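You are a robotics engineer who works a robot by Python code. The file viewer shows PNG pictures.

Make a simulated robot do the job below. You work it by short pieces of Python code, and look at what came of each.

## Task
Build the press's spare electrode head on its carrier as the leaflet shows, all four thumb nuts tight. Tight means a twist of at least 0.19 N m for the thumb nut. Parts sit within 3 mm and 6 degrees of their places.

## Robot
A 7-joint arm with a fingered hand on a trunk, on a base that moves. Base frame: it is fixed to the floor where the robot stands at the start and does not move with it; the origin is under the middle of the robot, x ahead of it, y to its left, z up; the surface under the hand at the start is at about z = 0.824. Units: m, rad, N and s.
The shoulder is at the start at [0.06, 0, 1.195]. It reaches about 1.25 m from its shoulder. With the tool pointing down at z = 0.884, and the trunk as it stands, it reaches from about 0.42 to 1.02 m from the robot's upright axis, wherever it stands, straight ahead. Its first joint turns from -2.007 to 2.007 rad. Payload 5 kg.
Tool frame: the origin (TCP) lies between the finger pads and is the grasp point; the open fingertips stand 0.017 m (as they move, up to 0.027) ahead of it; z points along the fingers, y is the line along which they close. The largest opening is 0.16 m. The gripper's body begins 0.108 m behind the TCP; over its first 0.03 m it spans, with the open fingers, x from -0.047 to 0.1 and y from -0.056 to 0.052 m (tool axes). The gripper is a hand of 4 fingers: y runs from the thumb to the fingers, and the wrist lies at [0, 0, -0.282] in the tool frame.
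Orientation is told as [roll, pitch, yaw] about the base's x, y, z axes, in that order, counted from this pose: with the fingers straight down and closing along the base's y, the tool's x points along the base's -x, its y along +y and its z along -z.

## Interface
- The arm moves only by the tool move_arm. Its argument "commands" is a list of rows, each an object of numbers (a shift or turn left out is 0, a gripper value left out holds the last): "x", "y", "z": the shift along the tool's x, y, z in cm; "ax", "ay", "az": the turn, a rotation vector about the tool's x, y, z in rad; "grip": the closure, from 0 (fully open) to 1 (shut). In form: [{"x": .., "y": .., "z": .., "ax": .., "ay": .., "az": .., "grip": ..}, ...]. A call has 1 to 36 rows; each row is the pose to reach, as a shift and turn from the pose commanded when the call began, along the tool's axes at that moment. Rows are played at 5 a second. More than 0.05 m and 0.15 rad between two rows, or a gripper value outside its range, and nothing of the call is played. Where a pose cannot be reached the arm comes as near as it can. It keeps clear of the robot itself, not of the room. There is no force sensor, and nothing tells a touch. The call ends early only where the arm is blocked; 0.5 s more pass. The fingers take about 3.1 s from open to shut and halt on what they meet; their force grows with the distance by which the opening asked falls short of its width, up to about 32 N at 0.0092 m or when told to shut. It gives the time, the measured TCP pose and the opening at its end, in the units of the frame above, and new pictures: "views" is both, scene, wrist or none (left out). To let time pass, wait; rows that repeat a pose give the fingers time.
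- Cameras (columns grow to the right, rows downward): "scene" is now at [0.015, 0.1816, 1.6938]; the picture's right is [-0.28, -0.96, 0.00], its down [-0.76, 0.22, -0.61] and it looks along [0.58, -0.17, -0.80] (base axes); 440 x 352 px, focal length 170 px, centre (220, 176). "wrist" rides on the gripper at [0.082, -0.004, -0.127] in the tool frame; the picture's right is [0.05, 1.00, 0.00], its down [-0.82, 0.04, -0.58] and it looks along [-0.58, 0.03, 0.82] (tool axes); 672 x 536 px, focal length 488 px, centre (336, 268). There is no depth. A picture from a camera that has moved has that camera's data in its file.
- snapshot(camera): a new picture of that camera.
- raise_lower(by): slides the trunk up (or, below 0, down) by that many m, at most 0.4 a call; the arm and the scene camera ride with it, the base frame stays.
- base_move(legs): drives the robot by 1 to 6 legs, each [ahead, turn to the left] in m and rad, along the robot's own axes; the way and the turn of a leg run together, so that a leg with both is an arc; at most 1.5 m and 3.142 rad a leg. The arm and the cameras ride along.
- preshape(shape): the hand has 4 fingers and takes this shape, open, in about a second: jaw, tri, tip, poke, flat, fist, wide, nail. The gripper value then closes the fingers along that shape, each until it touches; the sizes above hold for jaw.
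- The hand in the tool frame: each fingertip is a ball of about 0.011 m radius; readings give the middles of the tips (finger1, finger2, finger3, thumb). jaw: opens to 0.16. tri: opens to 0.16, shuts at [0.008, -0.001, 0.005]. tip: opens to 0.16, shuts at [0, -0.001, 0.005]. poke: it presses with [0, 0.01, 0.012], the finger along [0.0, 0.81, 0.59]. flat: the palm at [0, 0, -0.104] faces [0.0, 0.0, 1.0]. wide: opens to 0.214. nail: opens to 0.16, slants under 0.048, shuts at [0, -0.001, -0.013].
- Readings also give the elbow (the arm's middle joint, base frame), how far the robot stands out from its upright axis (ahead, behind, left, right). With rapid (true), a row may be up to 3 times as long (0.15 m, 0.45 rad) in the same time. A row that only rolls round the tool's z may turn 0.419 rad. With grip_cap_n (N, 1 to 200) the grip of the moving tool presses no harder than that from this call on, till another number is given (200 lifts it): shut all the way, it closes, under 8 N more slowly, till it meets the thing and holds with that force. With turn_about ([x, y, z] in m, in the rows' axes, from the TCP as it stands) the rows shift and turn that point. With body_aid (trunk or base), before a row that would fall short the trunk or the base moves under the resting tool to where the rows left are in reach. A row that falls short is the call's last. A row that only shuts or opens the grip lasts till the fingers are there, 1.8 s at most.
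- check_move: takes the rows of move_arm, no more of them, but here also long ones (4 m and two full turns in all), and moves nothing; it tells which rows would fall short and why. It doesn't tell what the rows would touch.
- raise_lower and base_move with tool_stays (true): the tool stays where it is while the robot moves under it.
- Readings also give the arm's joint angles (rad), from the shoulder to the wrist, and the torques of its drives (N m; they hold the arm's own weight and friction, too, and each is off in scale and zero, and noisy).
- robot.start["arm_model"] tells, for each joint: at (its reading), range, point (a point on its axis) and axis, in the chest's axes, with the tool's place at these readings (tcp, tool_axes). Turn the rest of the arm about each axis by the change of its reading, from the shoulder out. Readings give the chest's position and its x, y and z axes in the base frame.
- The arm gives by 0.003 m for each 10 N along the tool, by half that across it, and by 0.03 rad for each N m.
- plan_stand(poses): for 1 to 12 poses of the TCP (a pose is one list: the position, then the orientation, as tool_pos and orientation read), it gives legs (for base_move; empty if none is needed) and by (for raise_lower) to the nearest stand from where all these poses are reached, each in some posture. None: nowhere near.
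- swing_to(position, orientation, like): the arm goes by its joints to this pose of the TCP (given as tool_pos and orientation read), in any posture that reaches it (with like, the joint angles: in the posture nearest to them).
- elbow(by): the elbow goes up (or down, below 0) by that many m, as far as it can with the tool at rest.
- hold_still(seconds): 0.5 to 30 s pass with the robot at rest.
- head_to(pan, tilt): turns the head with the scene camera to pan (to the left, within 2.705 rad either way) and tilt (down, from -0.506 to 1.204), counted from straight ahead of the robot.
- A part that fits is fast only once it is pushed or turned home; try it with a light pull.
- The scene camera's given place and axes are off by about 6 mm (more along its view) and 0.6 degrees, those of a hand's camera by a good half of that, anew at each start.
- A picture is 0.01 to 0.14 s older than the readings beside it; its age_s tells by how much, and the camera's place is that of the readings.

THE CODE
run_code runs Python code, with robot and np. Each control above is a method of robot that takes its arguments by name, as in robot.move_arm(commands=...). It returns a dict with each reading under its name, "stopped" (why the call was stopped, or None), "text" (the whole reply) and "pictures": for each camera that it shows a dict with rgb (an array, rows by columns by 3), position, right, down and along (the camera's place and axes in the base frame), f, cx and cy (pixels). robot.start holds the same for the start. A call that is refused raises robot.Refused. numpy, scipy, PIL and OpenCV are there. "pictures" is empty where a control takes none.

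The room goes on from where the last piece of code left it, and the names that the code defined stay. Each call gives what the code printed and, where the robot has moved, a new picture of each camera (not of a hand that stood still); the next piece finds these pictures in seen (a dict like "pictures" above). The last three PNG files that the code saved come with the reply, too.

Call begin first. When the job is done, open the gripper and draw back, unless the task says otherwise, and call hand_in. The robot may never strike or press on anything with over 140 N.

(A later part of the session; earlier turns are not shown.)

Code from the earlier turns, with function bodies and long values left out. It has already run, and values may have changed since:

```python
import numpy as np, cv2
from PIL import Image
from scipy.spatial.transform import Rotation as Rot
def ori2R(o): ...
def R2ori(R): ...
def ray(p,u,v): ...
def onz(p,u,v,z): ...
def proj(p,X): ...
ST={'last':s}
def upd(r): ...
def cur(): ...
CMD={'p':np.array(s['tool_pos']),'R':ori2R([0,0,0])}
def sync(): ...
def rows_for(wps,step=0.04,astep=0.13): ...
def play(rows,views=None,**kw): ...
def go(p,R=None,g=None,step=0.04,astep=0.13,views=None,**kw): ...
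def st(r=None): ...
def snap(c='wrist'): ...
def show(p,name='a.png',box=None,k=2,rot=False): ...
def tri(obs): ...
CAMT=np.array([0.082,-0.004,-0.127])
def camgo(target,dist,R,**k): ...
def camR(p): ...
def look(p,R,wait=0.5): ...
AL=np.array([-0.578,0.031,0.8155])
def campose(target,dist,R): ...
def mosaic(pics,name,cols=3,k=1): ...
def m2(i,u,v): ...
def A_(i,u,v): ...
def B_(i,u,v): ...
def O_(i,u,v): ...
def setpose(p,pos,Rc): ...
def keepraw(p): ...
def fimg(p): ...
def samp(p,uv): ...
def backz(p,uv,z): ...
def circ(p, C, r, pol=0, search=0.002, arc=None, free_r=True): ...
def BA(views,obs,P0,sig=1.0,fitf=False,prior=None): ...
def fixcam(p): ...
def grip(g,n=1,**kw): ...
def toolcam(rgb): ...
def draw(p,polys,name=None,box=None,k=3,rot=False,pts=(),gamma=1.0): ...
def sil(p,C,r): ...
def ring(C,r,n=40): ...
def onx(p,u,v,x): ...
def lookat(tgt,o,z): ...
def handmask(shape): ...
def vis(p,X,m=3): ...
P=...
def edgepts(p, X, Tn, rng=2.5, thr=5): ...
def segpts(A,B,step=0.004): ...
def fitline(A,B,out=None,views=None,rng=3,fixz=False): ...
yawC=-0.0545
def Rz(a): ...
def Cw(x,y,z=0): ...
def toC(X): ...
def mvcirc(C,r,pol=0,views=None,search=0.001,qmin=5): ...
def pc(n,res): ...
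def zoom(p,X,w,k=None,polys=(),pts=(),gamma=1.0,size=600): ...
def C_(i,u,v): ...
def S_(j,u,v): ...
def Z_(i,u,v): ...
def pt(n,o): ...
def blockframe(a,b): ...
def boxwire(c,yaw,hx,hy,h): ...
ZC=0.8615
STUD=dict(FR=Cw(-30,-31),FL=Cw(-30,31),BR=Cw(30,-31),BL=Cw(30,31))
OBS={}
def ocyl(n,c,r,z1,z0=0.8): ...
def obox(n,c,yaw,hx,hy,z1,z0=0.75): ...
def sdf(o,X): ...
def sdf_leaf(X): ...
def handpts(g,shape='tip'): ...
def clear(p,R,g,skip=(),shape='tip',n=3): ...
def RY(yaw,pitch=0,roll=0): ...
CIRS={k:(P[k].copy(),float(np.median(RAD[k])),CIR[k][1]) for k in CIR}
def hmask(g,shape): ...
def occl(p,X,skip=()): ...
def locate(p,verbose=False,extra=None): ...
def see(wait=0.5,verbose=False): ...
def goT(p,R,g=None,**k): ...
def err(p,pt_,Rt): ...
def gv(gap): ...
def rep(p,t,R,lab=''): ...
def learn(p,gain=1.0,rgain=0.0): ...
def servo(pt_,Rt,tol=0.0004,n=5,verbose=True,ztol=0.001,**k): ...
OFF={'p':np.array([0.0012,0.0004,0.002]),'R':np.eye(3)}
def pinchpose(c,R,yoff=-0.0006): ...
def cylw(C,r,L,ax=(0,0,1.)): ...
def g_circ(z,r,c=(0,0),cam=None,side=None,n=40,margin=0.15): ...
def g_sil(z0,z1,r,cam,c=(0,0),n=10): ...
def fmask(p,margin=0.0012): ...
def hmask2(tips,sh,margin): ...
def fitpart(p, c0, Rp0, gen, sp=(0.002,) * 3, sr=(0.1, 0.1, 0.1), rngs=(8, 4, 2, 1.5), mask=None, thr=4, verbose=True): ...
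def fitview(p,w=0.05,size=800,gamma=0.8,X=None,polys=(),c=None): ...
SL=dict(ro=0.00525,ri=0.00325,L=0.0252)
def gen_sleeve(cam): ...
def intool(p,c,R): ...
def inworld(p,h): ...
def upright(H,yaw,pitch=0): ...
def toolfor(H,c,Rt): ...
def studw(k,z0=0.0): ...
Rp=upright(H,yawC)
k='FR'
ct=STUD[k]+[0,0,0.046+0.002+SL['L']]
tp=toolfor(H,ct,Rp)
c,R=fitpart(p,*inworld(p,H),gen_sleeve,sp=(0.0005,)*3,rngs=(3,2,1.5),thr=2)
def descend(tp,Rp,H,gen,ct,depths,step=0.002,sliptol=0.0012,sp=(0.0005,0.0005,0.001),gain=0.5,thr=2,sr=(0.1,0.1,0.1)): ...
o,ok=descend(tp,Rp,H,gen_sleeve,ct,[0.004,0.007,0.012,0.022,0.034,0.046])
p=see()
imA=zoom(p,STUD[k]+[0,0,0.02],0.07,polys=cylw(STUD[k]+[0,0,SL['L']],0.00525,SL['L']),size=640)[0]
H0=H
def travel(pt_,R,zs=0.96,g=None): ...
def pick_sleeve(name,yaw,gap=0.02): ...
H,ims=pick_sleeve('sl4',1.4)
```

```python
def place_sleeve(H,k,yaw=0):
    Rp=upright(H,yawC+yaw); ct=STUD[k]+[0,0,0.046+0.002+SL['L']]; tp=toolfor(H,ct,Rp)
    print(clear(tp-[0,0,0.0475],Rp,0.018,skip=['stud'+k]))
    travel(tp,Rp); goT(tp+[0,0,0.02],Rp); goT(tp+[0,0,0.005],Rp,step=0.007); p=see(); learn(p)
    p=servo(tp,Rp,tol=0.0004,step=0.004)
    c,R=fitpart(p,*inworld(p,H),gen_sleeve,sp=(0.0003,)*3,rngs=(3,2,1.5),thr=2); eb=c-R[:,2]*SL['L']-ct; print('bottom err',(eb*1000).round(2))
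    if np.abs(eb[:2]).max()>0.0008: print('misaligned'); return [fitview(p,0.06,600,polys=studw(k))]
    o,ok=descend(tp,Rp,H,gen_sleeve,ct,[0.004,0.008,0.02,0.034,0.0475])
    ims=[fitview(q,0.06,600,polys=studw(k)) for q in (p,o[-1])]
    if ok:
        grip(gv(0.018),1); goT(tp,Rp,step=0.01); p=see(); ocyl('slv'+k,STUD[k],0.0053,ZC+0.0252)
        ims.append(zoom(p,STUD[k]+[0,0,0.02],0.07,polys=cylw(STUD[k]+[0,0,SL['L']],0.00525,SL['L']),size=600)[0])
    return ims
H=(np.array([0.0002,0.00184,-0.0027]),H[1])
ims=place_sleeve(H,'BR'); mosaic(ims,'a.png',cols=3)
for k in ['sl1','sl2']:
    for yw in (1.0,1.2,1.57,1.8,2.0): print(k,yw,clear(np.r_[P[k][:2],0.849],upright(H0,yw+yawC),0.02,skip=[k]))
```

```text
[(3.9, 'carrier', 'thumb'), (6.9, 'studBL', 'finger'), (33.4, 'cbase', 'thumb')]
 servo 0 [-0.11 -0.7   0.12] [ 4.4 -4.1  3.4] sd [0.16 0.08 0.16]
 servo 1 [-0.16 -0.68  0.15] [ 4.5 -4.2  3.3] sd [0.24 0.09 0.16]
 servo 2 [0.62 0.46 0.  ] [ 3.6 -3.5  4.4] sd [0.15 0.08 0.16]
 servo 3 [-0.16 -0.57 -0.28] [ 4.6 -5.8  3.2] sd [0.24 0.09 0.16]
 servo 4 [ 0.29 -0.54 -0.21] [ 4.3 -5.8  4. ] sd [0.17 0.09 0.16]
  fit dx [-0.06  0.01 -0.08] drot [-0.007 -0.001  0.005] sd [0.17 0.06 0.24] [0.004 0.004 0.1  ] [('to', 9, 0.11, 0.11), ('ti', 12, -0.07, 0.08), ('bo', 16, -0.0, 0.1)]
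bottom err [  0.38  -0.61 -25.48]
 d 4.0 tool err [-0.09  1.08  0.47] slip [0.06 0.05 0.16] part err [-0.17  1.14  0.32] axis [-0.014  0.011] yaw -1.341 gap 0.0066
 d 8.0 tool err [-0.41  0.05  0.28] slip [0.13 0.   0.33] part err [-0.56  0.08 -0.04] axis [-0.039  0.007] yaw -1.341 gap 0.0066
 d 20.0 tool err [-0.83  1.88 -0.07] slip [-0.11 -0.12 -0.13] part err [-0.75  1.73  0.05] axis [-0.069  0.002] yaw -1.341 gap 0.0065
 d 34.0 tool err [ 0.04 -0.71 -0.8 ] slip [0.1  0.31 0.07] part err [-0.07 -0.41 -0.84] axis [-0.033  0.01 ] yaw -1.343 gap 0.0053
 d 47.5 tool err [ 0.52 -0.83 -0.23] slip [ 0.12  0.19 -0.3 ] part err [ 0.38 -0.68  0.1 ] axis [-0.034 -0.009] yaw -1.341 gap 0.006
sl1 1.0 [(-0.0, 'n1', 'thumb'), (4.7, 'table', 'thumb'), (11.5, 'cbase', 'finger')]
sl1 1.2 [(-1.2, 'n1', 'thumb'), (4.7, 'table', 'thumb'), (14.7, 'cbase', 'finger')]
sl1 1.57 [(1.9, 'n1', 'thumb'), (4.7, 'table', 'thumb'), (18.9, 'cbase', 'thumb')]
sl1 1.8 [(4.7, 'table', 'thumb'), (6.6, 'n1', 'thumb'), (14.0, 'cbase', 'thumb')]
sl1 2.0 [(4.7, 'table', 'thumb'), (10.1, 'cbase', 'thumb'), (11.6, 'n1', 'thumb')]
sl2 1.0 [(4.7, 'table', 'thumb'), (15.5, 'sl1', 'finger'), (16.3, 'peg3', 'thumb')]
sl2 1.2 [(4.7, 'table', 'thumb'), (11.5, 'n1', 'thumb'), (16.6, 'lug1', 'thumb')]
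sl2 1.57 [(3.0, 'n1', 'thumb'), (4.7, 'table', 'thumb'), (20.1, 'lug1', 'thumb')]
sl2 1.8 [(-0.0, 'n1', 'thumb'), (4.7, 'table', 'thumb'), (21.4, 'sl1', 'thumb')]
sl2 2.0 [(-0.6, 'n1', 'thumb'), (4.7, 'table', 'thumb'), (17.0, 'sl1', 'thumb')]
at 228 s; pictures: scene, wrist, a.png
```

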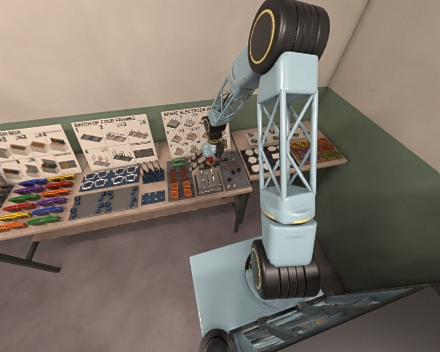

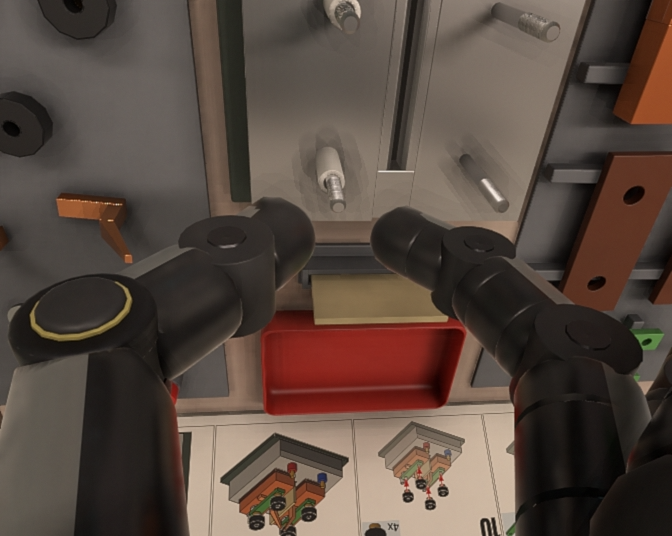

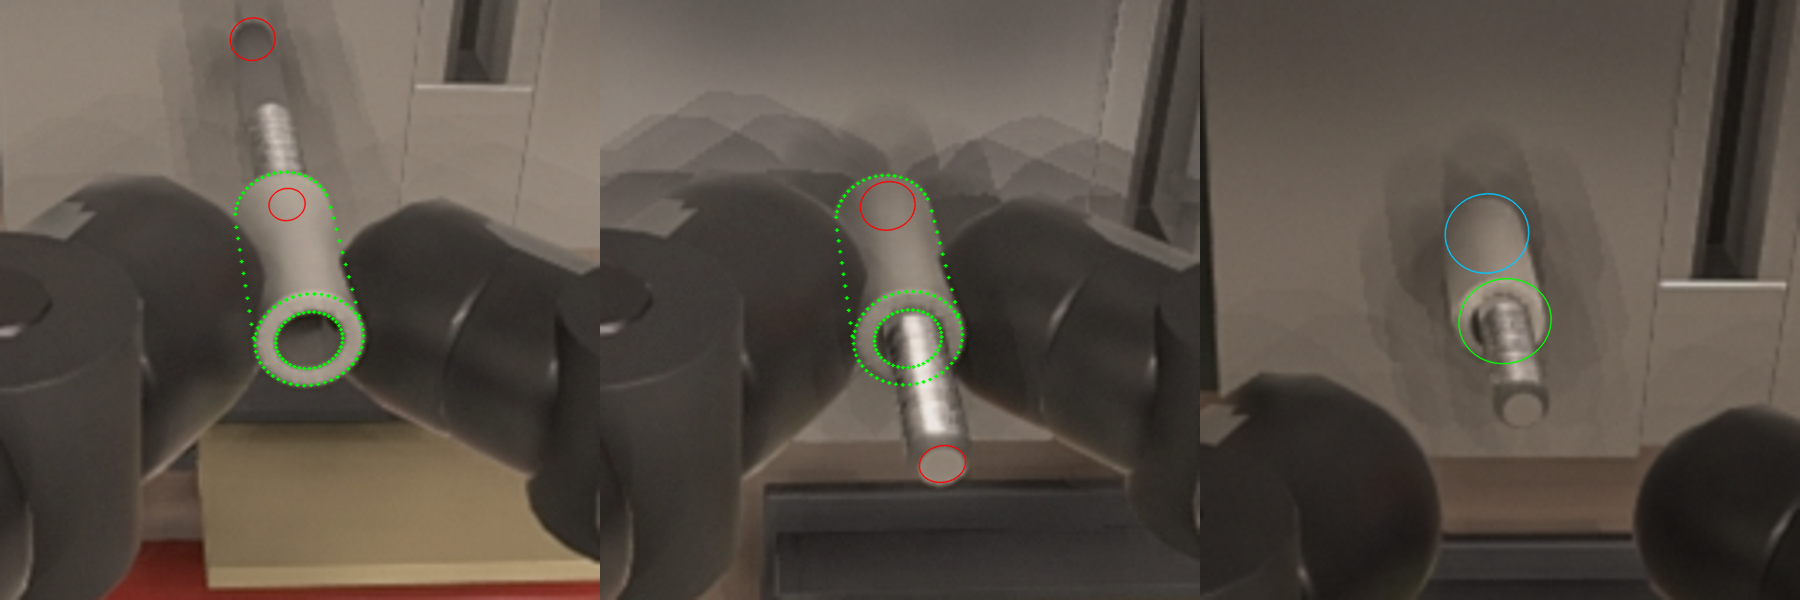

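```python
LOG=[]
_see=see
def see(wait=0.5,verbose=False):
    p=_see(wait,verbose); LOG.append(p)
    if len(LOG)>40: LOG[-41].pop('fi',None)
    return p
def descend(tp,Rp,H,gen,ct,depths,step=0.002,sliptol=0.0012,sp=(0.0005,0.0005,0.001),gain=0.3,thr=2,sr=(0.1,0.1,0.1),**kw):
    out=[]
    for d in depths:
        t=tp-[0,0,d]; goT(t,Rp,step=step); p=see(); e,a=err(p,t,Rp)
        c,R=fitpart(p,*inworld(p,H),gen,sp=sp,sr=sr,rngs=(5,3,2,1.5),thr=thr,verbose=False,**kw); h=intool(p,c,R); slip=h[0]-H[0]
        print(' d',round(d*1000,1),'tool err',(e*1000).round(2),'rd',((np.array(p['rd']['tool_pos'])-p['pt'])*1000).round(1),'slip',(slip*1000).round(2),'part err',((c-ct+[0,0,d])*1000).round(2),'axis',R[:2,2].round(3),'yaw',round(np.arctan2(R[1,0],R[0,0])-yawC,3),'gap',p['gap']); out.append(p)
        if np.linalg.norm(slip)>sliptol or e[2]>0.002: print(' HALT'); return out,False
        learn(p,gain)
    return out,True
def pick_sleeve(name,yaw,gap=0.02):
    Rg=upright(H0,yaw+yawC); gp=toolfor((np.array([0,0.0012,-0.0022]),None),P[name],Rg)
    print(clear(gp,Rg,gap,skip=[name]))
    travel(gp,Rg,g=gv(gap)); goT(gp+[0,0,0.03],Rg,step=0.02); p=see(); learn(p); goT(gp+[0,0,0.012],Rg,step=0.006); p=see(); learn(p,0.7)
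    p0=servo(gp,Rg,step=0.004,tol=0.0006); CIRS.pop(name,None); OBS.pop(name,None); ocyl('peg'+name,P[name],0.003,0.84)
    grip(1.0,2,grip_cap_n=8); p1=see()
    c,R=fitpart(p1,P[name],np.eye(3),gen_sleeve,sp=(0.0004,0.0004,0.0005),rngs=(5,3,2,1.5),thr=2); H=intool(p1,c,R); print(H[0]*1000,H[1][:,2],p1['gap'])
    goT(gp+[0,0,0.016],Rg,step=0.004); goT(gp+[0,0,0.06],Rg,step=0.02); p=see(); c,R=fitpart(p,*inworld(p,H),gen_sleeve,sp=(0.0003,)*3,rngs=(3,2,1.5),thr=2); H=intool(p,c,R); print(H[0]*1000,H[1][:,2],p['gap'])
    return H,[fitview(q,0.04,600) for q in (p1,p)]
H,ims=pick_sleeve('sl2',1.15)
if abs(H[0][0])<0.0015 and 0.004<ST['last']['finger_gap']<0.009: ims+=place_sleeve(H,'FL')
mosaic(ims,'a.png',cols=3)
```

```text
[(4.3, 'table', 'thumb'), (12.5, 'n1', 'thumb'), (15.3, 'lug1', 'thumb')]
 servo 0 [-0.28 -0.48 -1.25] [ 2.3 -0.6  0.1] sd [0.04 0.07 0.11]
 servo 1 [ 0.08  0.43 -0.26] [ 2.3 -0.7  0.5] sd [0.04 0.07 0.11]
  fit dx [ 0.76 -0.01  0.43] drot [ 0.007  0.001 -0.001] sd [0.1  0.23 0.35] [0.004 0.004 0.1  ] [('to', 13, -0.06, 0.07), ('ti', 14, -0.02, 0.05), ('bo', 17, -0.17, 0.23)]
[ 0.08467693  0.34832714 -3.05616695] [ 0.00111814  0.07506331 -0.99717814] 0.0061
  fit dx [-0.02  0.01  0.01] drot [-0.004 -0.003  0.   ] sd [0.08 0.16 0.24] [0.004 0.004 0.1  ] [('to', 13, -0.01, 0.11), ('ti', 14, -0.03, 0.07), ('bo', 18, 0.03, 0.08)]
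[ 0.08290755  0.36967809 -3.06678259] [-0.00163902  0.0794924  -0.99683412] 0.0061
[(-0.5, 'studFR', 'thumb'), (3.8, 'carrier', 'thumb'), (11.7, 'slvFR', 'thumb')]
 servo 0 [ 0.23  0.6  -0.07] [0.7 0.4 2.9] sd [0.04 0.06 0.07]
 servo 1 [ 0.22  0.59 -0.01] [0.6 0.3 2.9] sd [0.05 0.06 0.07]
 servo 2 [ 0.01 -0.23 -0.18] [0.3 0.1 3. ] sd [0.04 0.06 0.07]
  fit dx [ 0.   -0.1  -0.05] drot [ 0.004 -0.006 -0.053] sd [0.17 0.09 0.25] [0.005 0.005 0.077] [('to', 13, 1.0, 1.0), ('ti', 14, -0.06, 0.09), ('bo', 19, -0.02, 0.07)]
bottom err [  0.17  -0.22 -25.42]
 d 4.0 tool err [ 0.28 -0.74 -0.14] rd [-0.9 -1.  -1.6] slip [-0.1  -0.21  0.14] part err [ 0.36 -0.95 -0.3 ] axis [ 0.004 -0.015] yaw -1.013 gap 0.0061
 d 8.0 tool err [ 0.52 -0.53 -0.48] rd [-1.4 -1.7 -0.1] slip [-0.11 -0.1   0.19] part err [ 0.62 -0.63 -0.68] axis [-0.003 -0.004] yaw -1.137 gap 0.0061
 d 20.0 tool err [0.87 0.62 0.51] rd [-0.1 -1.  -1.1] slip [-0.09 -0.16  0.19] part err [0.95 0.47 0.31] axis [ 0.003 -0.002] yaw -1.109 gap 0.0061
 d 34.0 tool err [ 0.14 -0.74 -0.33] rd [ 1.1 -0.7 -0.6] slip [ 0.04 -0.1  -0.08] part err [ 0.09 -0.85 -0.25] axis [-0.001 -0.007] yaw -1.094 gap 0.0062
 d 47.5 tool err [-0.17 -0.32 -0.57] rd [ 0.8 -2.3 -0.6] slip [0.09 0.35 0.67] part err [-0.23  0.09 -1.21] axis [-0.029  0.014] yaw -1.157 gap 0.0062
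at 264 s; pictures: scene, wrist, a.png
```

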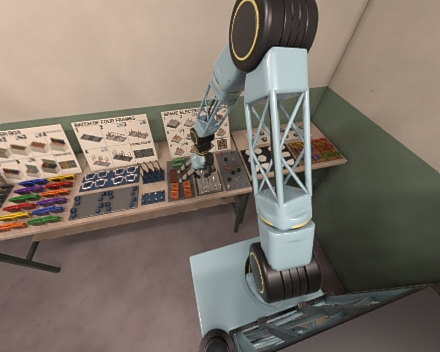

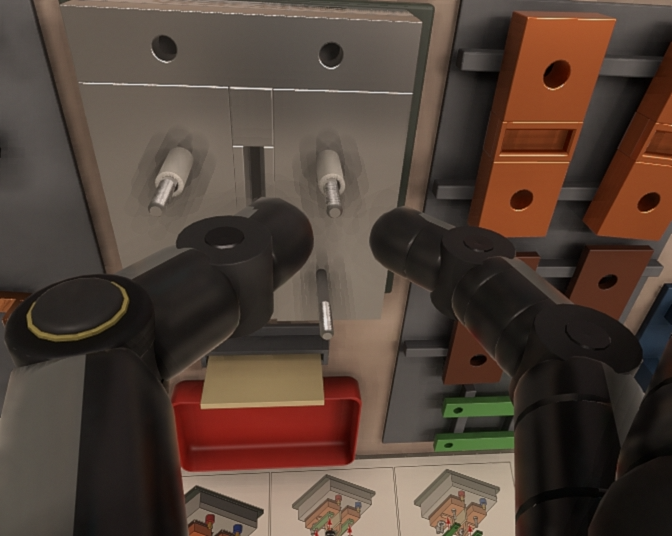

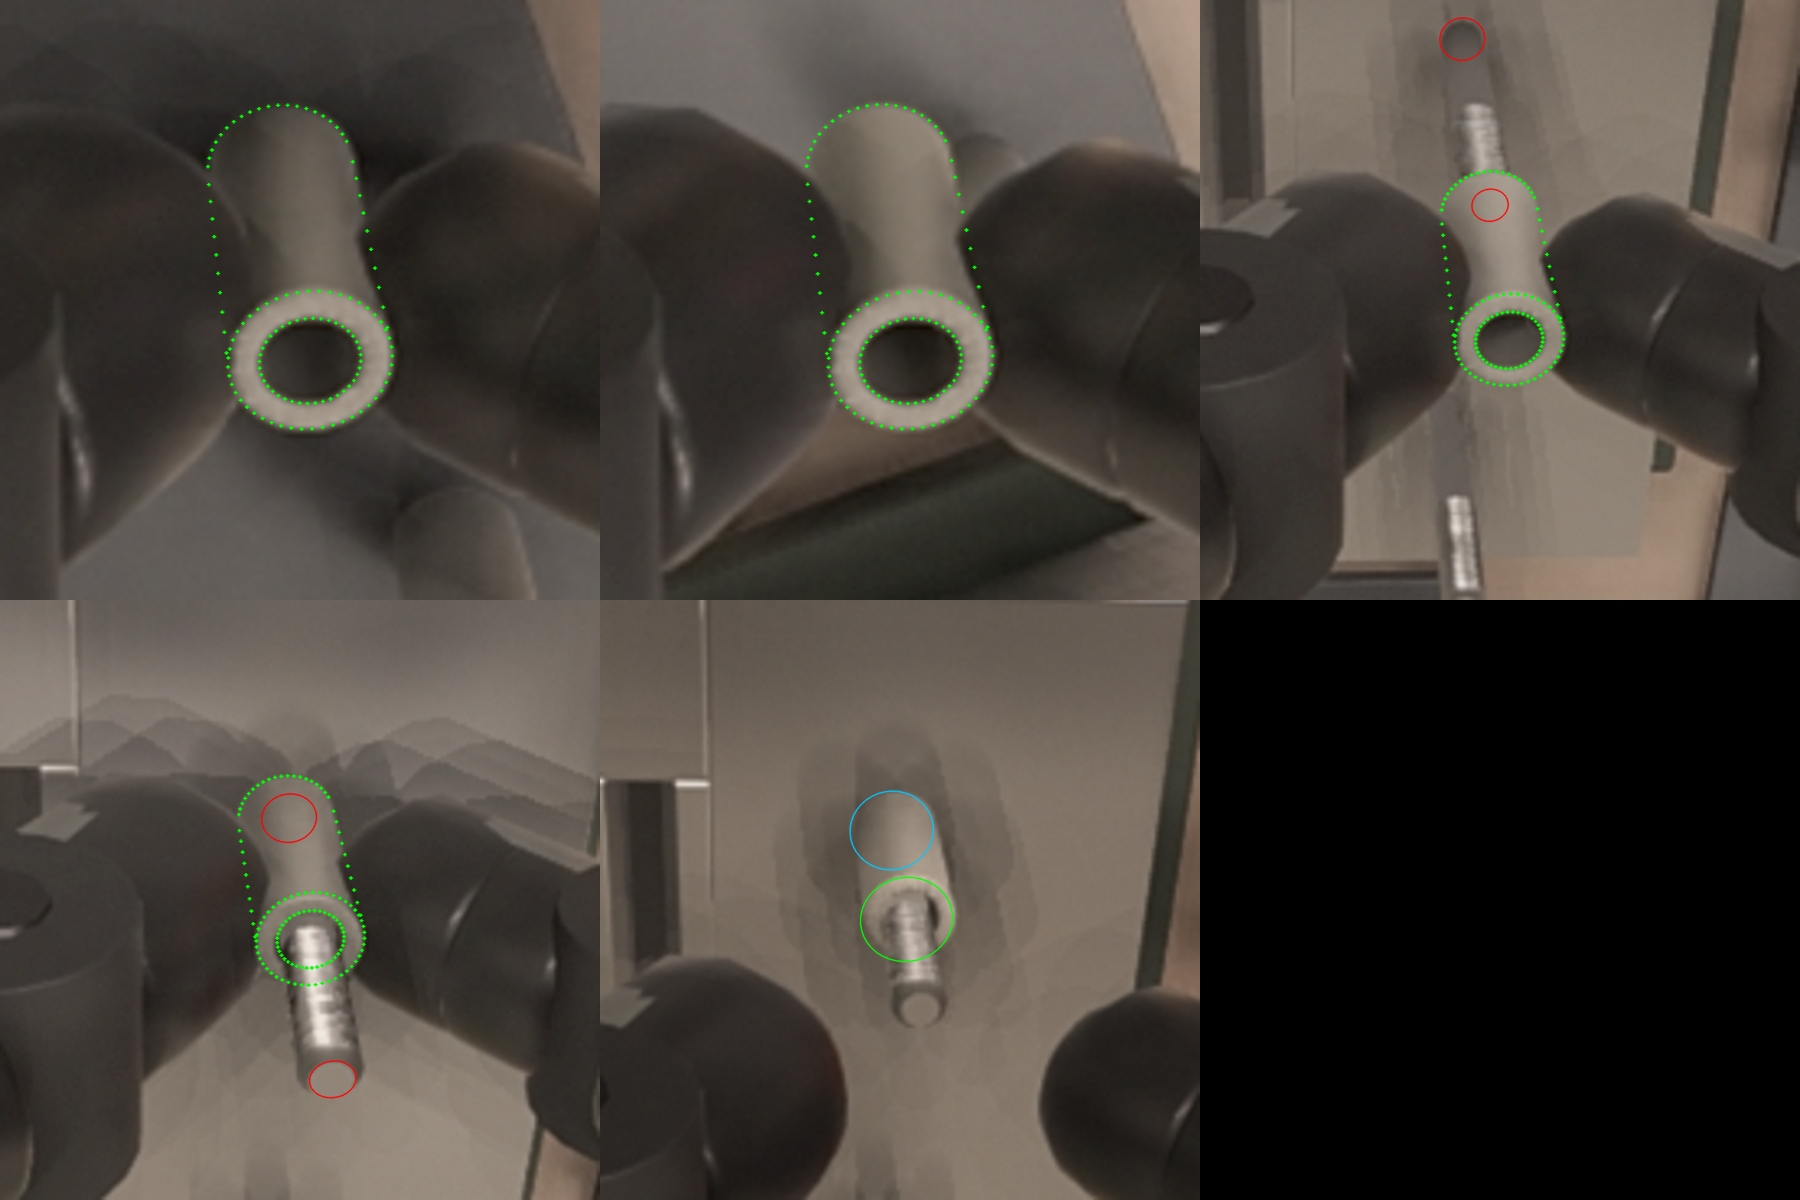

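```python
def chk(p,R):
    d=CMD['R'].T@(np.array(p)-CMD['p'])*100; a=Rot.from_matrix(CMD['R'].T@R).as_rotvec()
    r=robot.check_move(commands=[dict(x=float(d[0]),y=float(d[1]),z=float(d[2]),ax=float(a[0]),ay=float(a[1]),az=float(a[2]))]); return r['text']
go(np.r_[CMD['p'][:2],0.96])
print(chk(np.r_[P['sl1'][:2],0.85],upright(H0,1.85+yawC)))
for yw in (0,0.3,0.45,-0.3): print(yw,clear(STUD['BL']+[0,0,0.022],upright(H0,yw+yawC),0.018,skip=['studBL']))
```

```text
every row is in reach
fingertips at the last pose, as now bent (base frame): [[0.446, -0.085, 0.873], [0.538, -0.033, 0.846], [0.43, -0.027, 0.876], [0.578, -0.024, 0.845]]
0 [(-0.8, 'studBR', 'thumb'), (3.2, 'carrier', 'thumb'), (11.4, 'slvBR', 'thumb')]
0.3 [(3.2, 'carrier', 'thumb'), (5.0, 'studBR', 'thumb'), (14.3, 'slvBR', 'thumb')]
0.45 [(3.2, 'carrier', 'thumb'), (10.8, 'studBR', 'thumb'), (17.6, 'slvBR', 'thumb')]
-0.3 [(3.2, 'carrier', 'thumb'), (5.2, 'studBR', 'thumb'), (14.4, 'slvBR', 'thumb')]
at 264 s; pictures: scene, wrist
```

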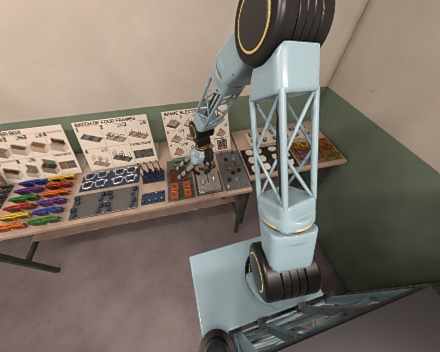

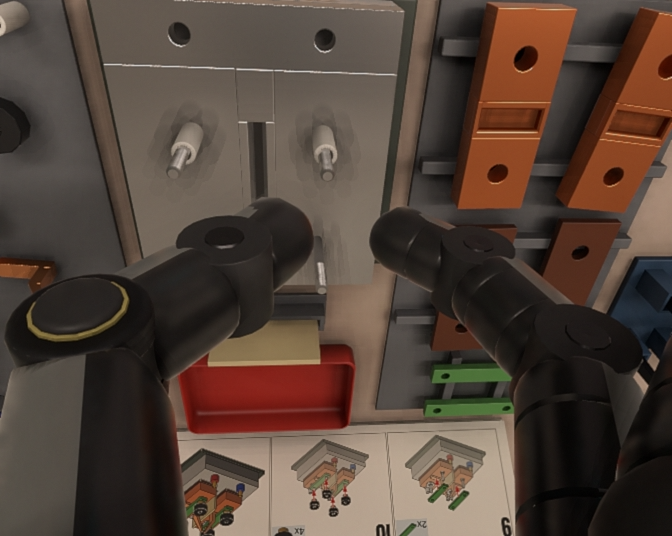

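```python
H,ims=pick_sleeve('sl1',1.85)
if abs(H[0][0])<0.0015 and 0.004<ST['last']['finger_gap']<0.009: ims+=place_sleeve(H,'BL',0.45)
mosaic(ims,'a.png',cols=3)
```

```text
[(4.3, 'table', 'thumb'), (7.3, 'n1', 'thumb'), (12.6, 'cbase', 'thumb')]
 servo 0 [-0.    0.74  0.1 ] [ 4.9  0.7 -0.9] sd [0.03 0.07 0.13]
 servo 1 [-0.22 -0.21 -0.11] [ 4.7  0.7 -0.4] sd [0.03 0.07 0.12]
  fit dx [1.1  0.66 0.09] drot [-0.019  0.027 -0.068] sd [0.11 0.24 0.37] [0.005 0.004 0.053] [('to', 16, 0.5, 0.5), ('ti', 25, -0.16, 0.16), ('bo', 20, 0.02, 0.14)]
[-0.55115375 -0.3721159  -2.60595499] [-0.0184942   0.04690553 -0.99872811] 0.0069
  fit dx [-0.1  -0.03 -0.01] drot [ 0.014 -0.017  0.047] sd [0.08 0.16 0.25] [0.004 0.004 0.061] [('to', 10, 0.73, 0.73), ('ti', 24, -0.02, 0.03), ('bo', 20, -0.0, 0.04)]
[-0.54993115 -0.26573171 -2.58321136] [-0.0093973   0.06680406 -0.99772186] 0.0067
[(4.6, 'carrier', 'thumb'), (10.9, 'studBR', 'thumb'), (18.1, 'slvBR', 'thumb')]
 servo 0 [ 0.09 -0.48  0.53] [ 0.2 -3.9  4.4] sd [0.07 0.07 0.07]
 servo 1 [-0.51  0.84  0.42] [ 0.  -3.9  4.3] sd [0.07 0.07 0.07]
 servo 2 [ 0.2  -0.24  0.3 ] [-0.6 -3.9  4.2] sd [0.07 0.07 0.07]
  fit dx [-0.2   0.21 -0.06] drot [-0.003 -0.008  0.002] sd [0.16 0.14 0.24] [0.006 0.004 0.1  ] [('to', 8, 1.4, 1.4), ('ti', 10, 0.03, 0.07), ('bo', 17, 0.0, 0.07)]
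bottom err [  0.27  -0.12 -24.96]
 d 4.0 tool err [ 0.15 -0.98  0.25] rd [-0.1  0.6 -1. ] slip [0.1  0.31 0.1 ] part err [-0.07 -0.73  0.17] axis [-0.016 -0.005] yaw -1.362 gap 0.0064
 d 8.0 tool err [ 0.03 -0.39 -0.14] rd [ 0.2 -1.3 -0.8] slip [0.03 0.32 0.2 ] part err [-0.14 -0.09 -0.31] axis [-0.014  0.002] yaw -1.366 gap 0.0064
 d 20.0 tool err [ 0.41 -0.17  0.29] rd [ 0.   0.5 -0.3] slip [0.23 1.26 0.27] part err [-0.3   0.92  0.1 ] axis [-0.038  0.051] yaw -1.376 gap 0.0059
 HALT
at 292 s; pictures: scene, wrist, a.png
```

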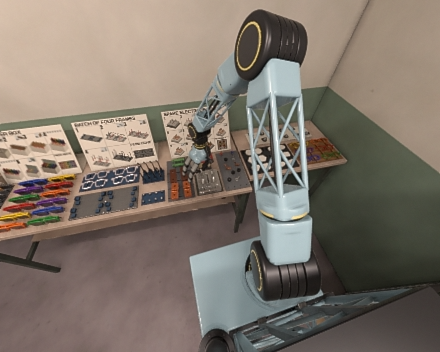

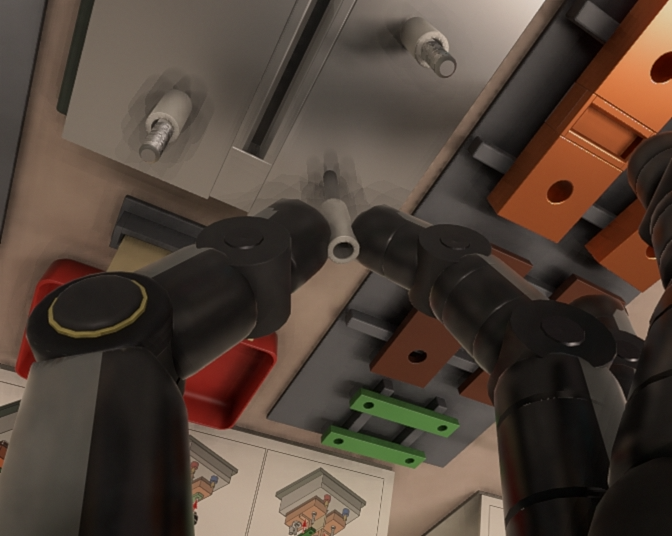

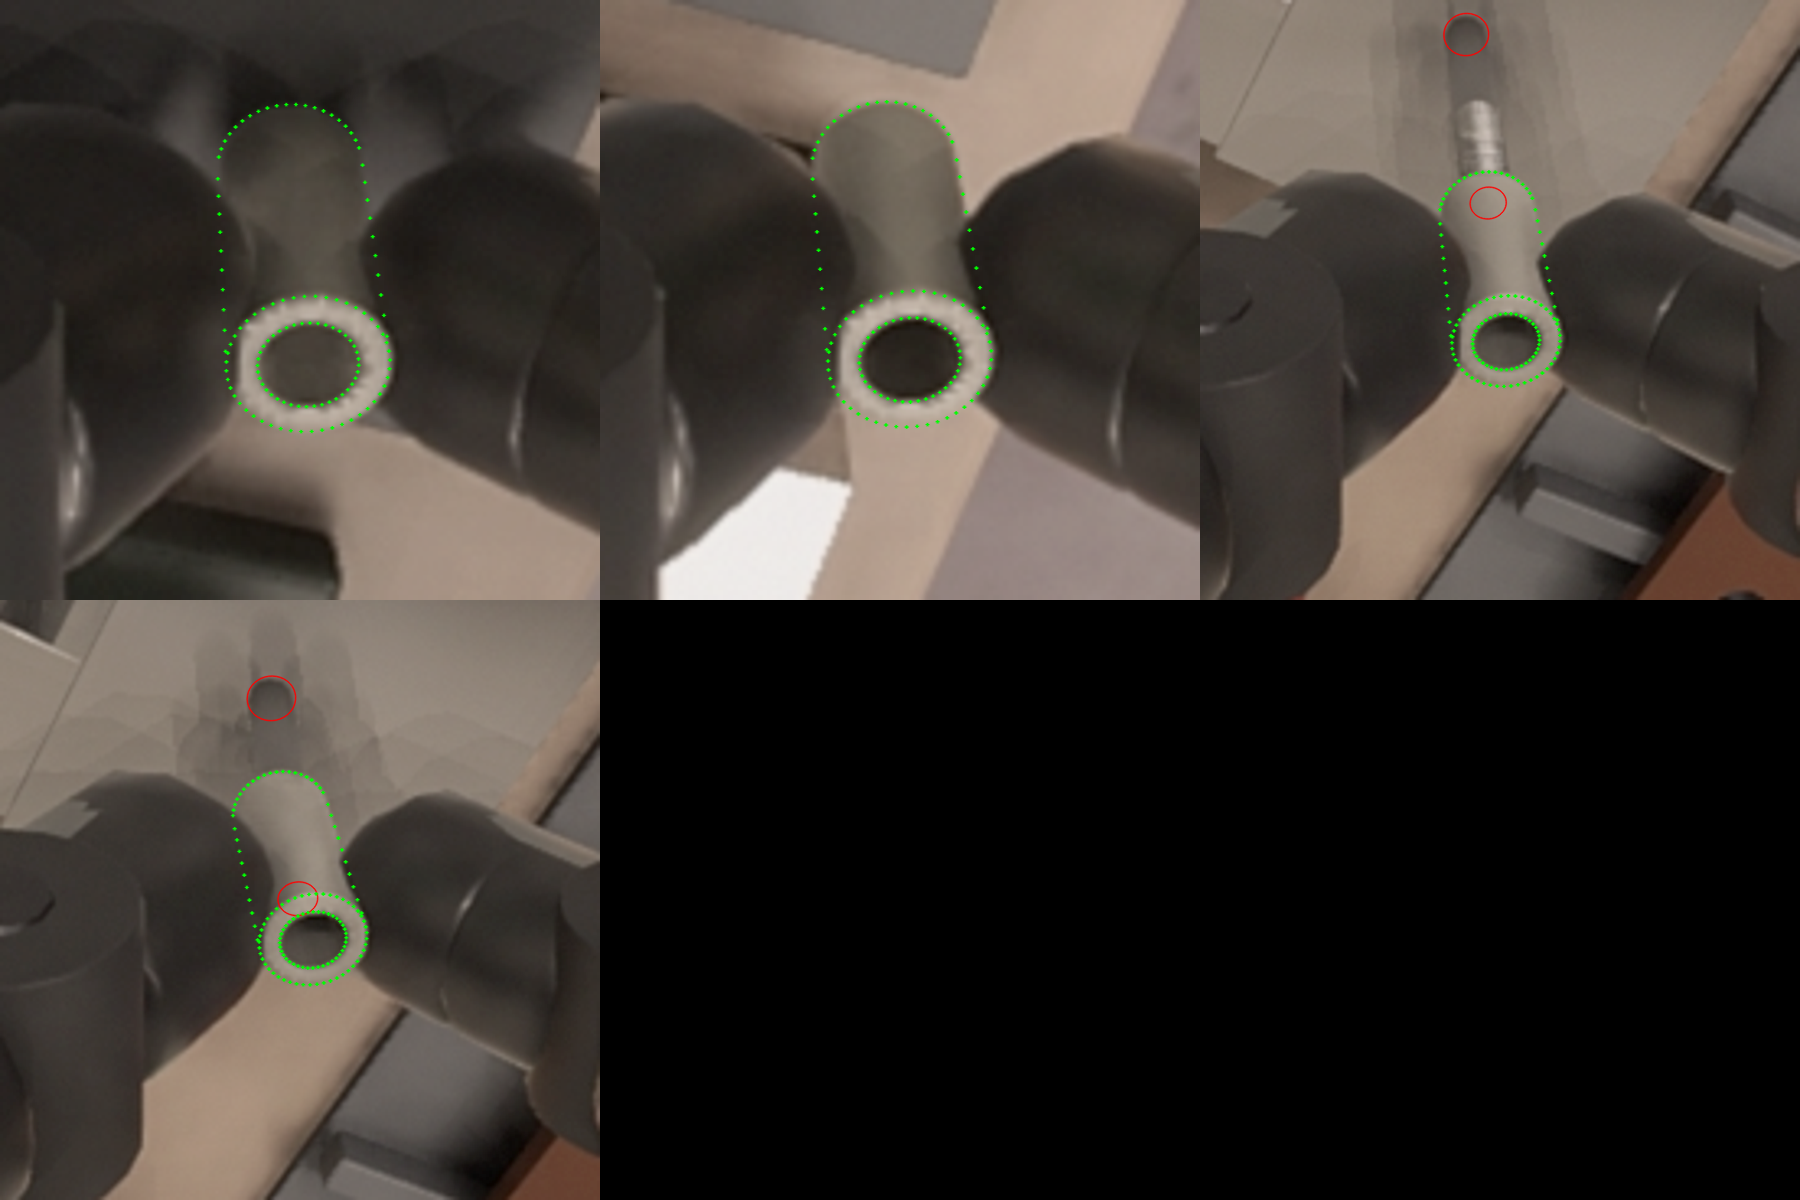

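```python
k='BL'; Rp=upright(H,yawC+0.45); ct=STUD[k]+[0,0,0.046+0.002+SL['L']]
H2=(H[0]+[0.0001,0.0008,0.0002],H[1]); tp=toolfor(H2,ct,Rp)
o,ok=descend(tp,Rp,H2,gen_sleeve,ct,[0.026,0.036,0.0475],sliptol=0.002)
if ok:
    grip(gv(0.018),1); goT(tp,Rp,step=0.01); ocyl('slv'+k,STUD[k],0.0053,ZC+0.0252)
    go(np.r_[CMD['p'][:2],0.96]); grip(gv(0.12))
    V=[]
    for tg,o_,z in [((0.63,0.08,0.88),[0,0.55,0],0.95),((0.635,0.08,0.88),[0,0.0,0],0.95)]:
        R=ori2R(o_); al=R@AL; d=(z-tg[2]+(R@CAMT)[2])/(-al[2]); go(campose(tg,d,R),R); V.append(see())
    mosaic([zoom(p,Cw(0,0,20),0.11,polys=[ring(STUD[k]+[0,0,SL['L']],0.00525) for k in STUD],size=950)[0] for p in V],'a.png',cols=2)
```

```text
d 26.0 tool err [-0.08  0.02 -0.07] rd [ 0.3 -0.9  0.7] slip [0.03 0.23 0.06] part err [-0.2   0.23 -0.12] axis [-0.029  0.031] yaw -1.363 gap 0.006
 d 36.0 tool err [0.1  0.15 0.15] rd [-0.3 -0.7 -0.2] slip [ 0.3  -0.63  0.86] part err [ 0.04 -0.49 -0.75] axis [-0.04  -0.015] yaw -1.362 gap 0.006
 d 47.5 tool err [ 0.51  0.4  -0.31] rd [-1.  -1.4 -0.9] slip [0.06 0.07 0.06] part err [ 0.41  0.45 -0.37] axis [-0.027  0.015] yaw -1.363 gap 0.0064
at 308 s; pictures: scene, wrist, a.png
```

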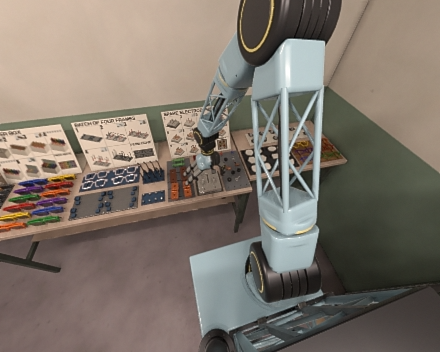

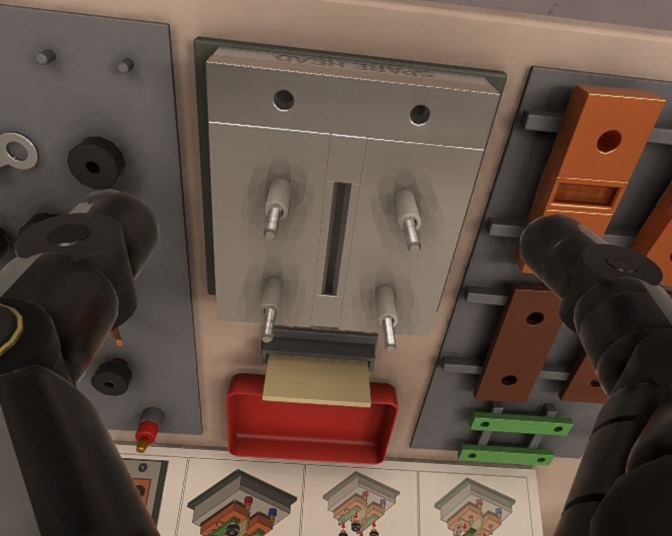

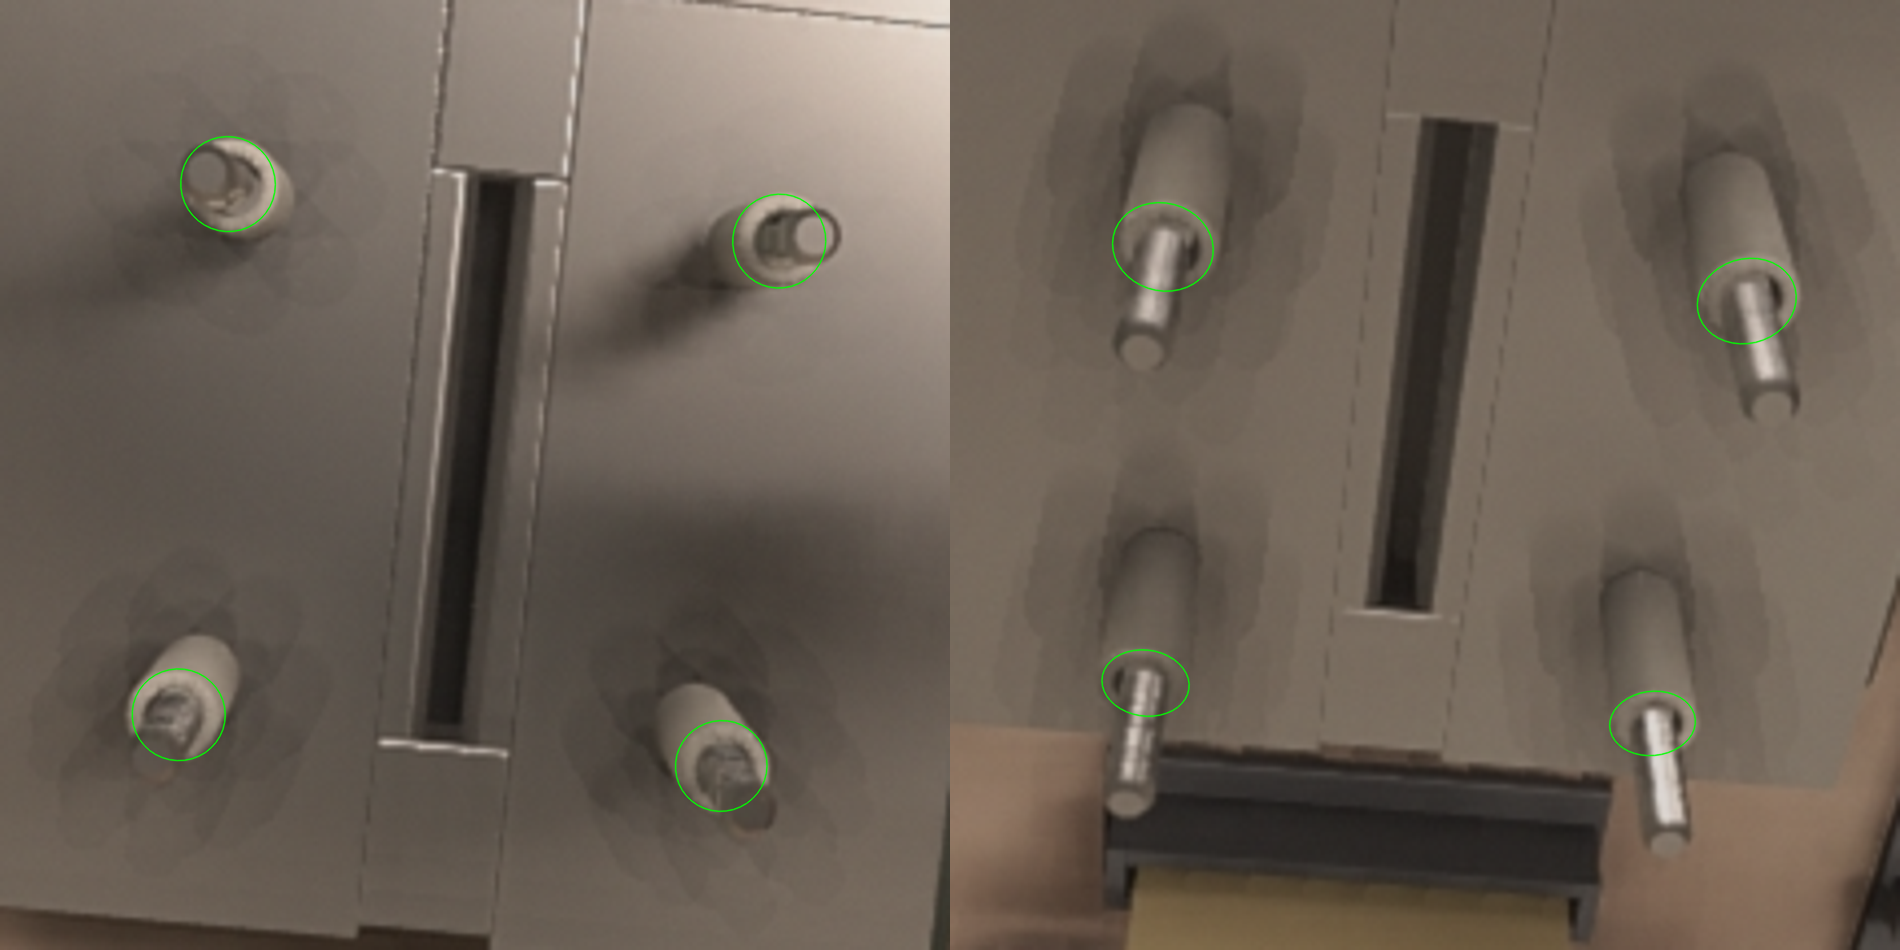

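```python
def gen_box(hx,hy,h,holes,rh,bottom=True):
    def gen(cam):
        G={}
        for n,(a,b,o) in dict(F=((-hx,-hy),(-hx,hy),(-1,0)),B=((hx,-hy),(hx,hy),(1,0)),R=((-hx,-hy),(hx,-hy),(0,-1)),L=((-hx,hy),(hx,hy),(0,1))).items():
            A,B=np.r_[a,0.],np.r_[b,0.]; d=(B-A)/np.linalg.norm(B-A); A,B=A+d*0.002,B-d*0.002; v=(cam-(A+B)/2); fac=(v[:2]@np.array(o))/np.linalg.norm(v)
            if fac<0.02 or fac*h>0.0016: G['t'+n]=segpts(A,B,0.003)
            if bottom and fac*h>0.0016: G['b'+n]=segpts(A-[0,0,h],B-[0,0,h],0.004)
        for i,c in enumerate(holes): G['h%d'%i]=g_circ(0,rh,c,n=32)
        return G
    return gen
gen_plate=gen_box(0.053,0.02,0.005,[(-0.03,0),(0.03,0)],0.00555)
gen_block=gen_box(0.052,0.019,0.015,[(-0.03,0),(0.03,0)],0.00557)
gen_strap=gen_box(0.04,0.008,0.005,[(-0.03,0),(0.03,0)],0.0033)
for n in ['p1','p2','b1','b2']:
    c,yw=blockframe(n+'F',n+'B'); print(n,toC(c).round(1),round(yw-yawC,3))
for n,o in dict(postN=[O_(0,478,424),C_(0,738,636),C_(3,1446,1318)],postF=[O_(0,497,252),C_(1,1744,458),C_(3,1349,1320)],rail1R=[C_(0,347,515),C_(3,1553,1041)],rail2R=[C_(0,340,641),C_(3,1405,1027)],hinge=[C_(0,785,322),O_(0,440,881),C_(3,1690,1310)],hinge2=[C_(0,767,417),O_(0,455,746),C_(3,1617,1311)]).items(): pt(n,o)
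for k_,xc in [('railA',-70),('railB',-5),('railC',57),('railD',122)]: obox(k_,Cw(xc,168),yawC,0.004,0.075,0.8353)
for n in ['p1','p2']:
    c,yw=blockframe(n+'F',n+'B'); R=RY(yw+np.pi/2); t=c+[0,0,0.0145]-R@[0,-0.0015,0]; print(clear(t,R,0.036,skip=[n],n=4)); print(chk(t,R))
```

```text
p1 [ 87.8 139.4 -21.2] 0.027
p2 [ 83.  206.  -21.4] 0.002
b1 [-36.6 129.9 -11.2] 0.024
b2 [-36.  201.9 -11.3] -0.092
postN [734.9 352.  848.1] C [ 85.3 278.6 -13.4] 2.1
postF [790.9 346.7 855.6] C [141.5 276.3  -5.9] 1.7
rail1R [692.1 167.  826.3] C [ 52.7  91.5 -35.2] 4.8
rail2R [758.2 163.3 826.9] C [118.9  91.5 -34.6] 3.4
hinge [585.2 358.3 835. ] C [-64.5 276.7 -26.5] 1.8
hinge2 [630.  356.  837.5] C [-19.7 276.8 -24. ] 0.7
[(2.5, 'railC', 'finger'), (2.5, 'railD', 'thumb'), (5.7, 'b1', 'f1'), (12.2, 'b2', 'f3')]
every row is in reach
fingertips at the last pose, as now bent (base frame): [[0.602, 0.186, 0.871], [0.657, 0.214, 0.849], [0.605, 0.246, 0.871], [0.8, 0.21, 0.851]]
[(2.3, 'railC', 'finger'), (3.1, 'railD', 'thumb'), (6.5, 'b2', 'f1'), (11.9, 'temples', 'body')]
every row is in reach
fingertips at the last pose, as now bent (base frame): [[0.601, 0.256, 0.871], [0.656, 0.283, 0.849], [0.605, 0.315, 0.871], [0.799, 0.275, 0.851]]
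at 308 s; pictures: scene, wrist
```

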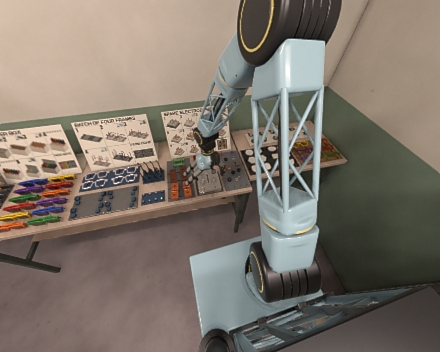

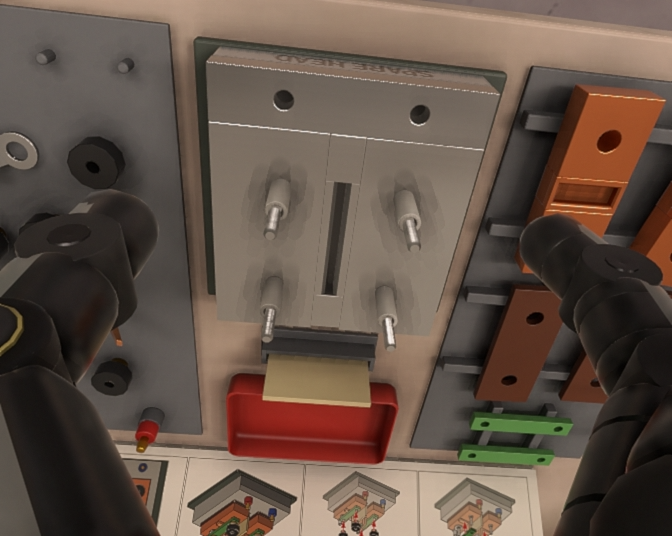

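```python
GUARD={'temples','leaflet','tholder','lenses','hinges'}
def go(p,R=None,g=None,step=0.04,astep=0.13,views=None,guard=True,**kw):
    if R is None: R=CMD['R']
    rows=rows_for([(p,R,g)],step,astep)
    if guard:
        gap=ST['last']['finger_gap'] if g is None else max(ST['last']['finger_gap'],(1-g)*0.16); X0,r,nm=handpts(gap,ST['last']['shape'])
        for pp,RR,_ in rows:
            X=pp+OFF['p']+X0@RR.T; d={k:(sdf(OBS[k],X)-r).min() for k in GUARD if k in OBS}; d['leaflet']=(sdf_leaf(X)-r).min(); k=min(d,key=d.get)
            if d[k]<0.002: raise RuntimeError('path too near %s %.4f at %s'%(k,d[k],pp.round(3)))
    return play(rows,views,**kw)
def slide_plate(n,yC):
    c,yw=blockframe(n+'F',n+'B'); R=RY(yw+np.pi/2); off=np.array([0,0,0.0157])-R@[0,-0.0015,0]; t=c+off
    goT(np.r_[t[:2],0.95],R,g=gv(0.036)); goT(t+[0,0,0.03],R,step=0.02); p=see(); learn(p); p=servo(t+[0,0,0.005],R,step=0.006,tol=0.0006); print(p['gap'],p['tips'][[1,3]])
    for k in 'FB': CIRS.pop(n+k,None)
    OBS.pop(n,None)
    goT(t-[0,0,0.0015],R,step=0.002); p=see(); print('press',err(p,t-[0,0,0.0015],R)[0]*1000,p['tips'][[1,3]])
    c2=Cw(toC(c)[0],yC,toC(c)[2]); R2=RY(yawC+np.pi/2); t2=c2+np.array([0,0,0.0157])-R2@[0,-0.0015,0]
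    goT(t2-[0,0,0.0015],R2,step=0.004); p1=see(); goT(t2+[0,0,0.03],R2,step=0.008); p=see()
    c,Rr=fitpart(p,c2,Rz(yawC),gen_plate,sp=(0.005,0.005,0.0002),sr=(0.001,0.001,0.1),rngs=(12,6,3,1.5)); print(toC(c),np.arctan2(Rr[1,0],Rr[0,0])-yawC)
    return c,Rr,p1,p
go([0.68,0.09,0.96],RY(np.pi/2),g=gv(0.036))
c,Rr,p1,p=slide_plate('p1',119)
Image.fromarray(fitview(p,0.16,1000)).save('a.png')
```

```text
servo 0 [0.9  0.56 1.05] [-1.9 -1.9 -0.4] sd [0.07 0.07 0.11]
 servo 1 [ 0.86 -0.25  0.59] [-1.4 -1.8 -0. ] sd [0.06 0.05 0.06]
 servo 2 [-0.05  0.15  0.46] [-1.9 -2.8 -0.7] sd [0.06 0.04 0.06]
0.0369 [[ 0.0006  0.0282  0.0057]
 [ 0.0002 -0.0309  0.0043]]
press [0.24416704 0.0101515  3.47888758] [[ 0.0006  0.0282  0.0057]
 [ 0.0002 -0.0309  0.0043]]
  fit dx [ 1.02  4.44 -0.49] drot [-0.001  0.     0.119] sd [0.05 0.07 0.15] [0.001 0.001 0.001] [('tF', 10, -0.66, 0.68), ('tB', 5, 0.63, 0.63), ('tR', 34, 0.51, 0.51), ('bR', 17, -0.75, 0.75), ('tL', 15, -0.19, 0.19), ('h0', 32, -0.66, 0.66), ('h1', 12, -0.31, 0.31)]
[ 88.60851183 123.49041016 -21.71343652] 0.11912048895632785
at 323 s; pictures: scene, wrist, a.png
```

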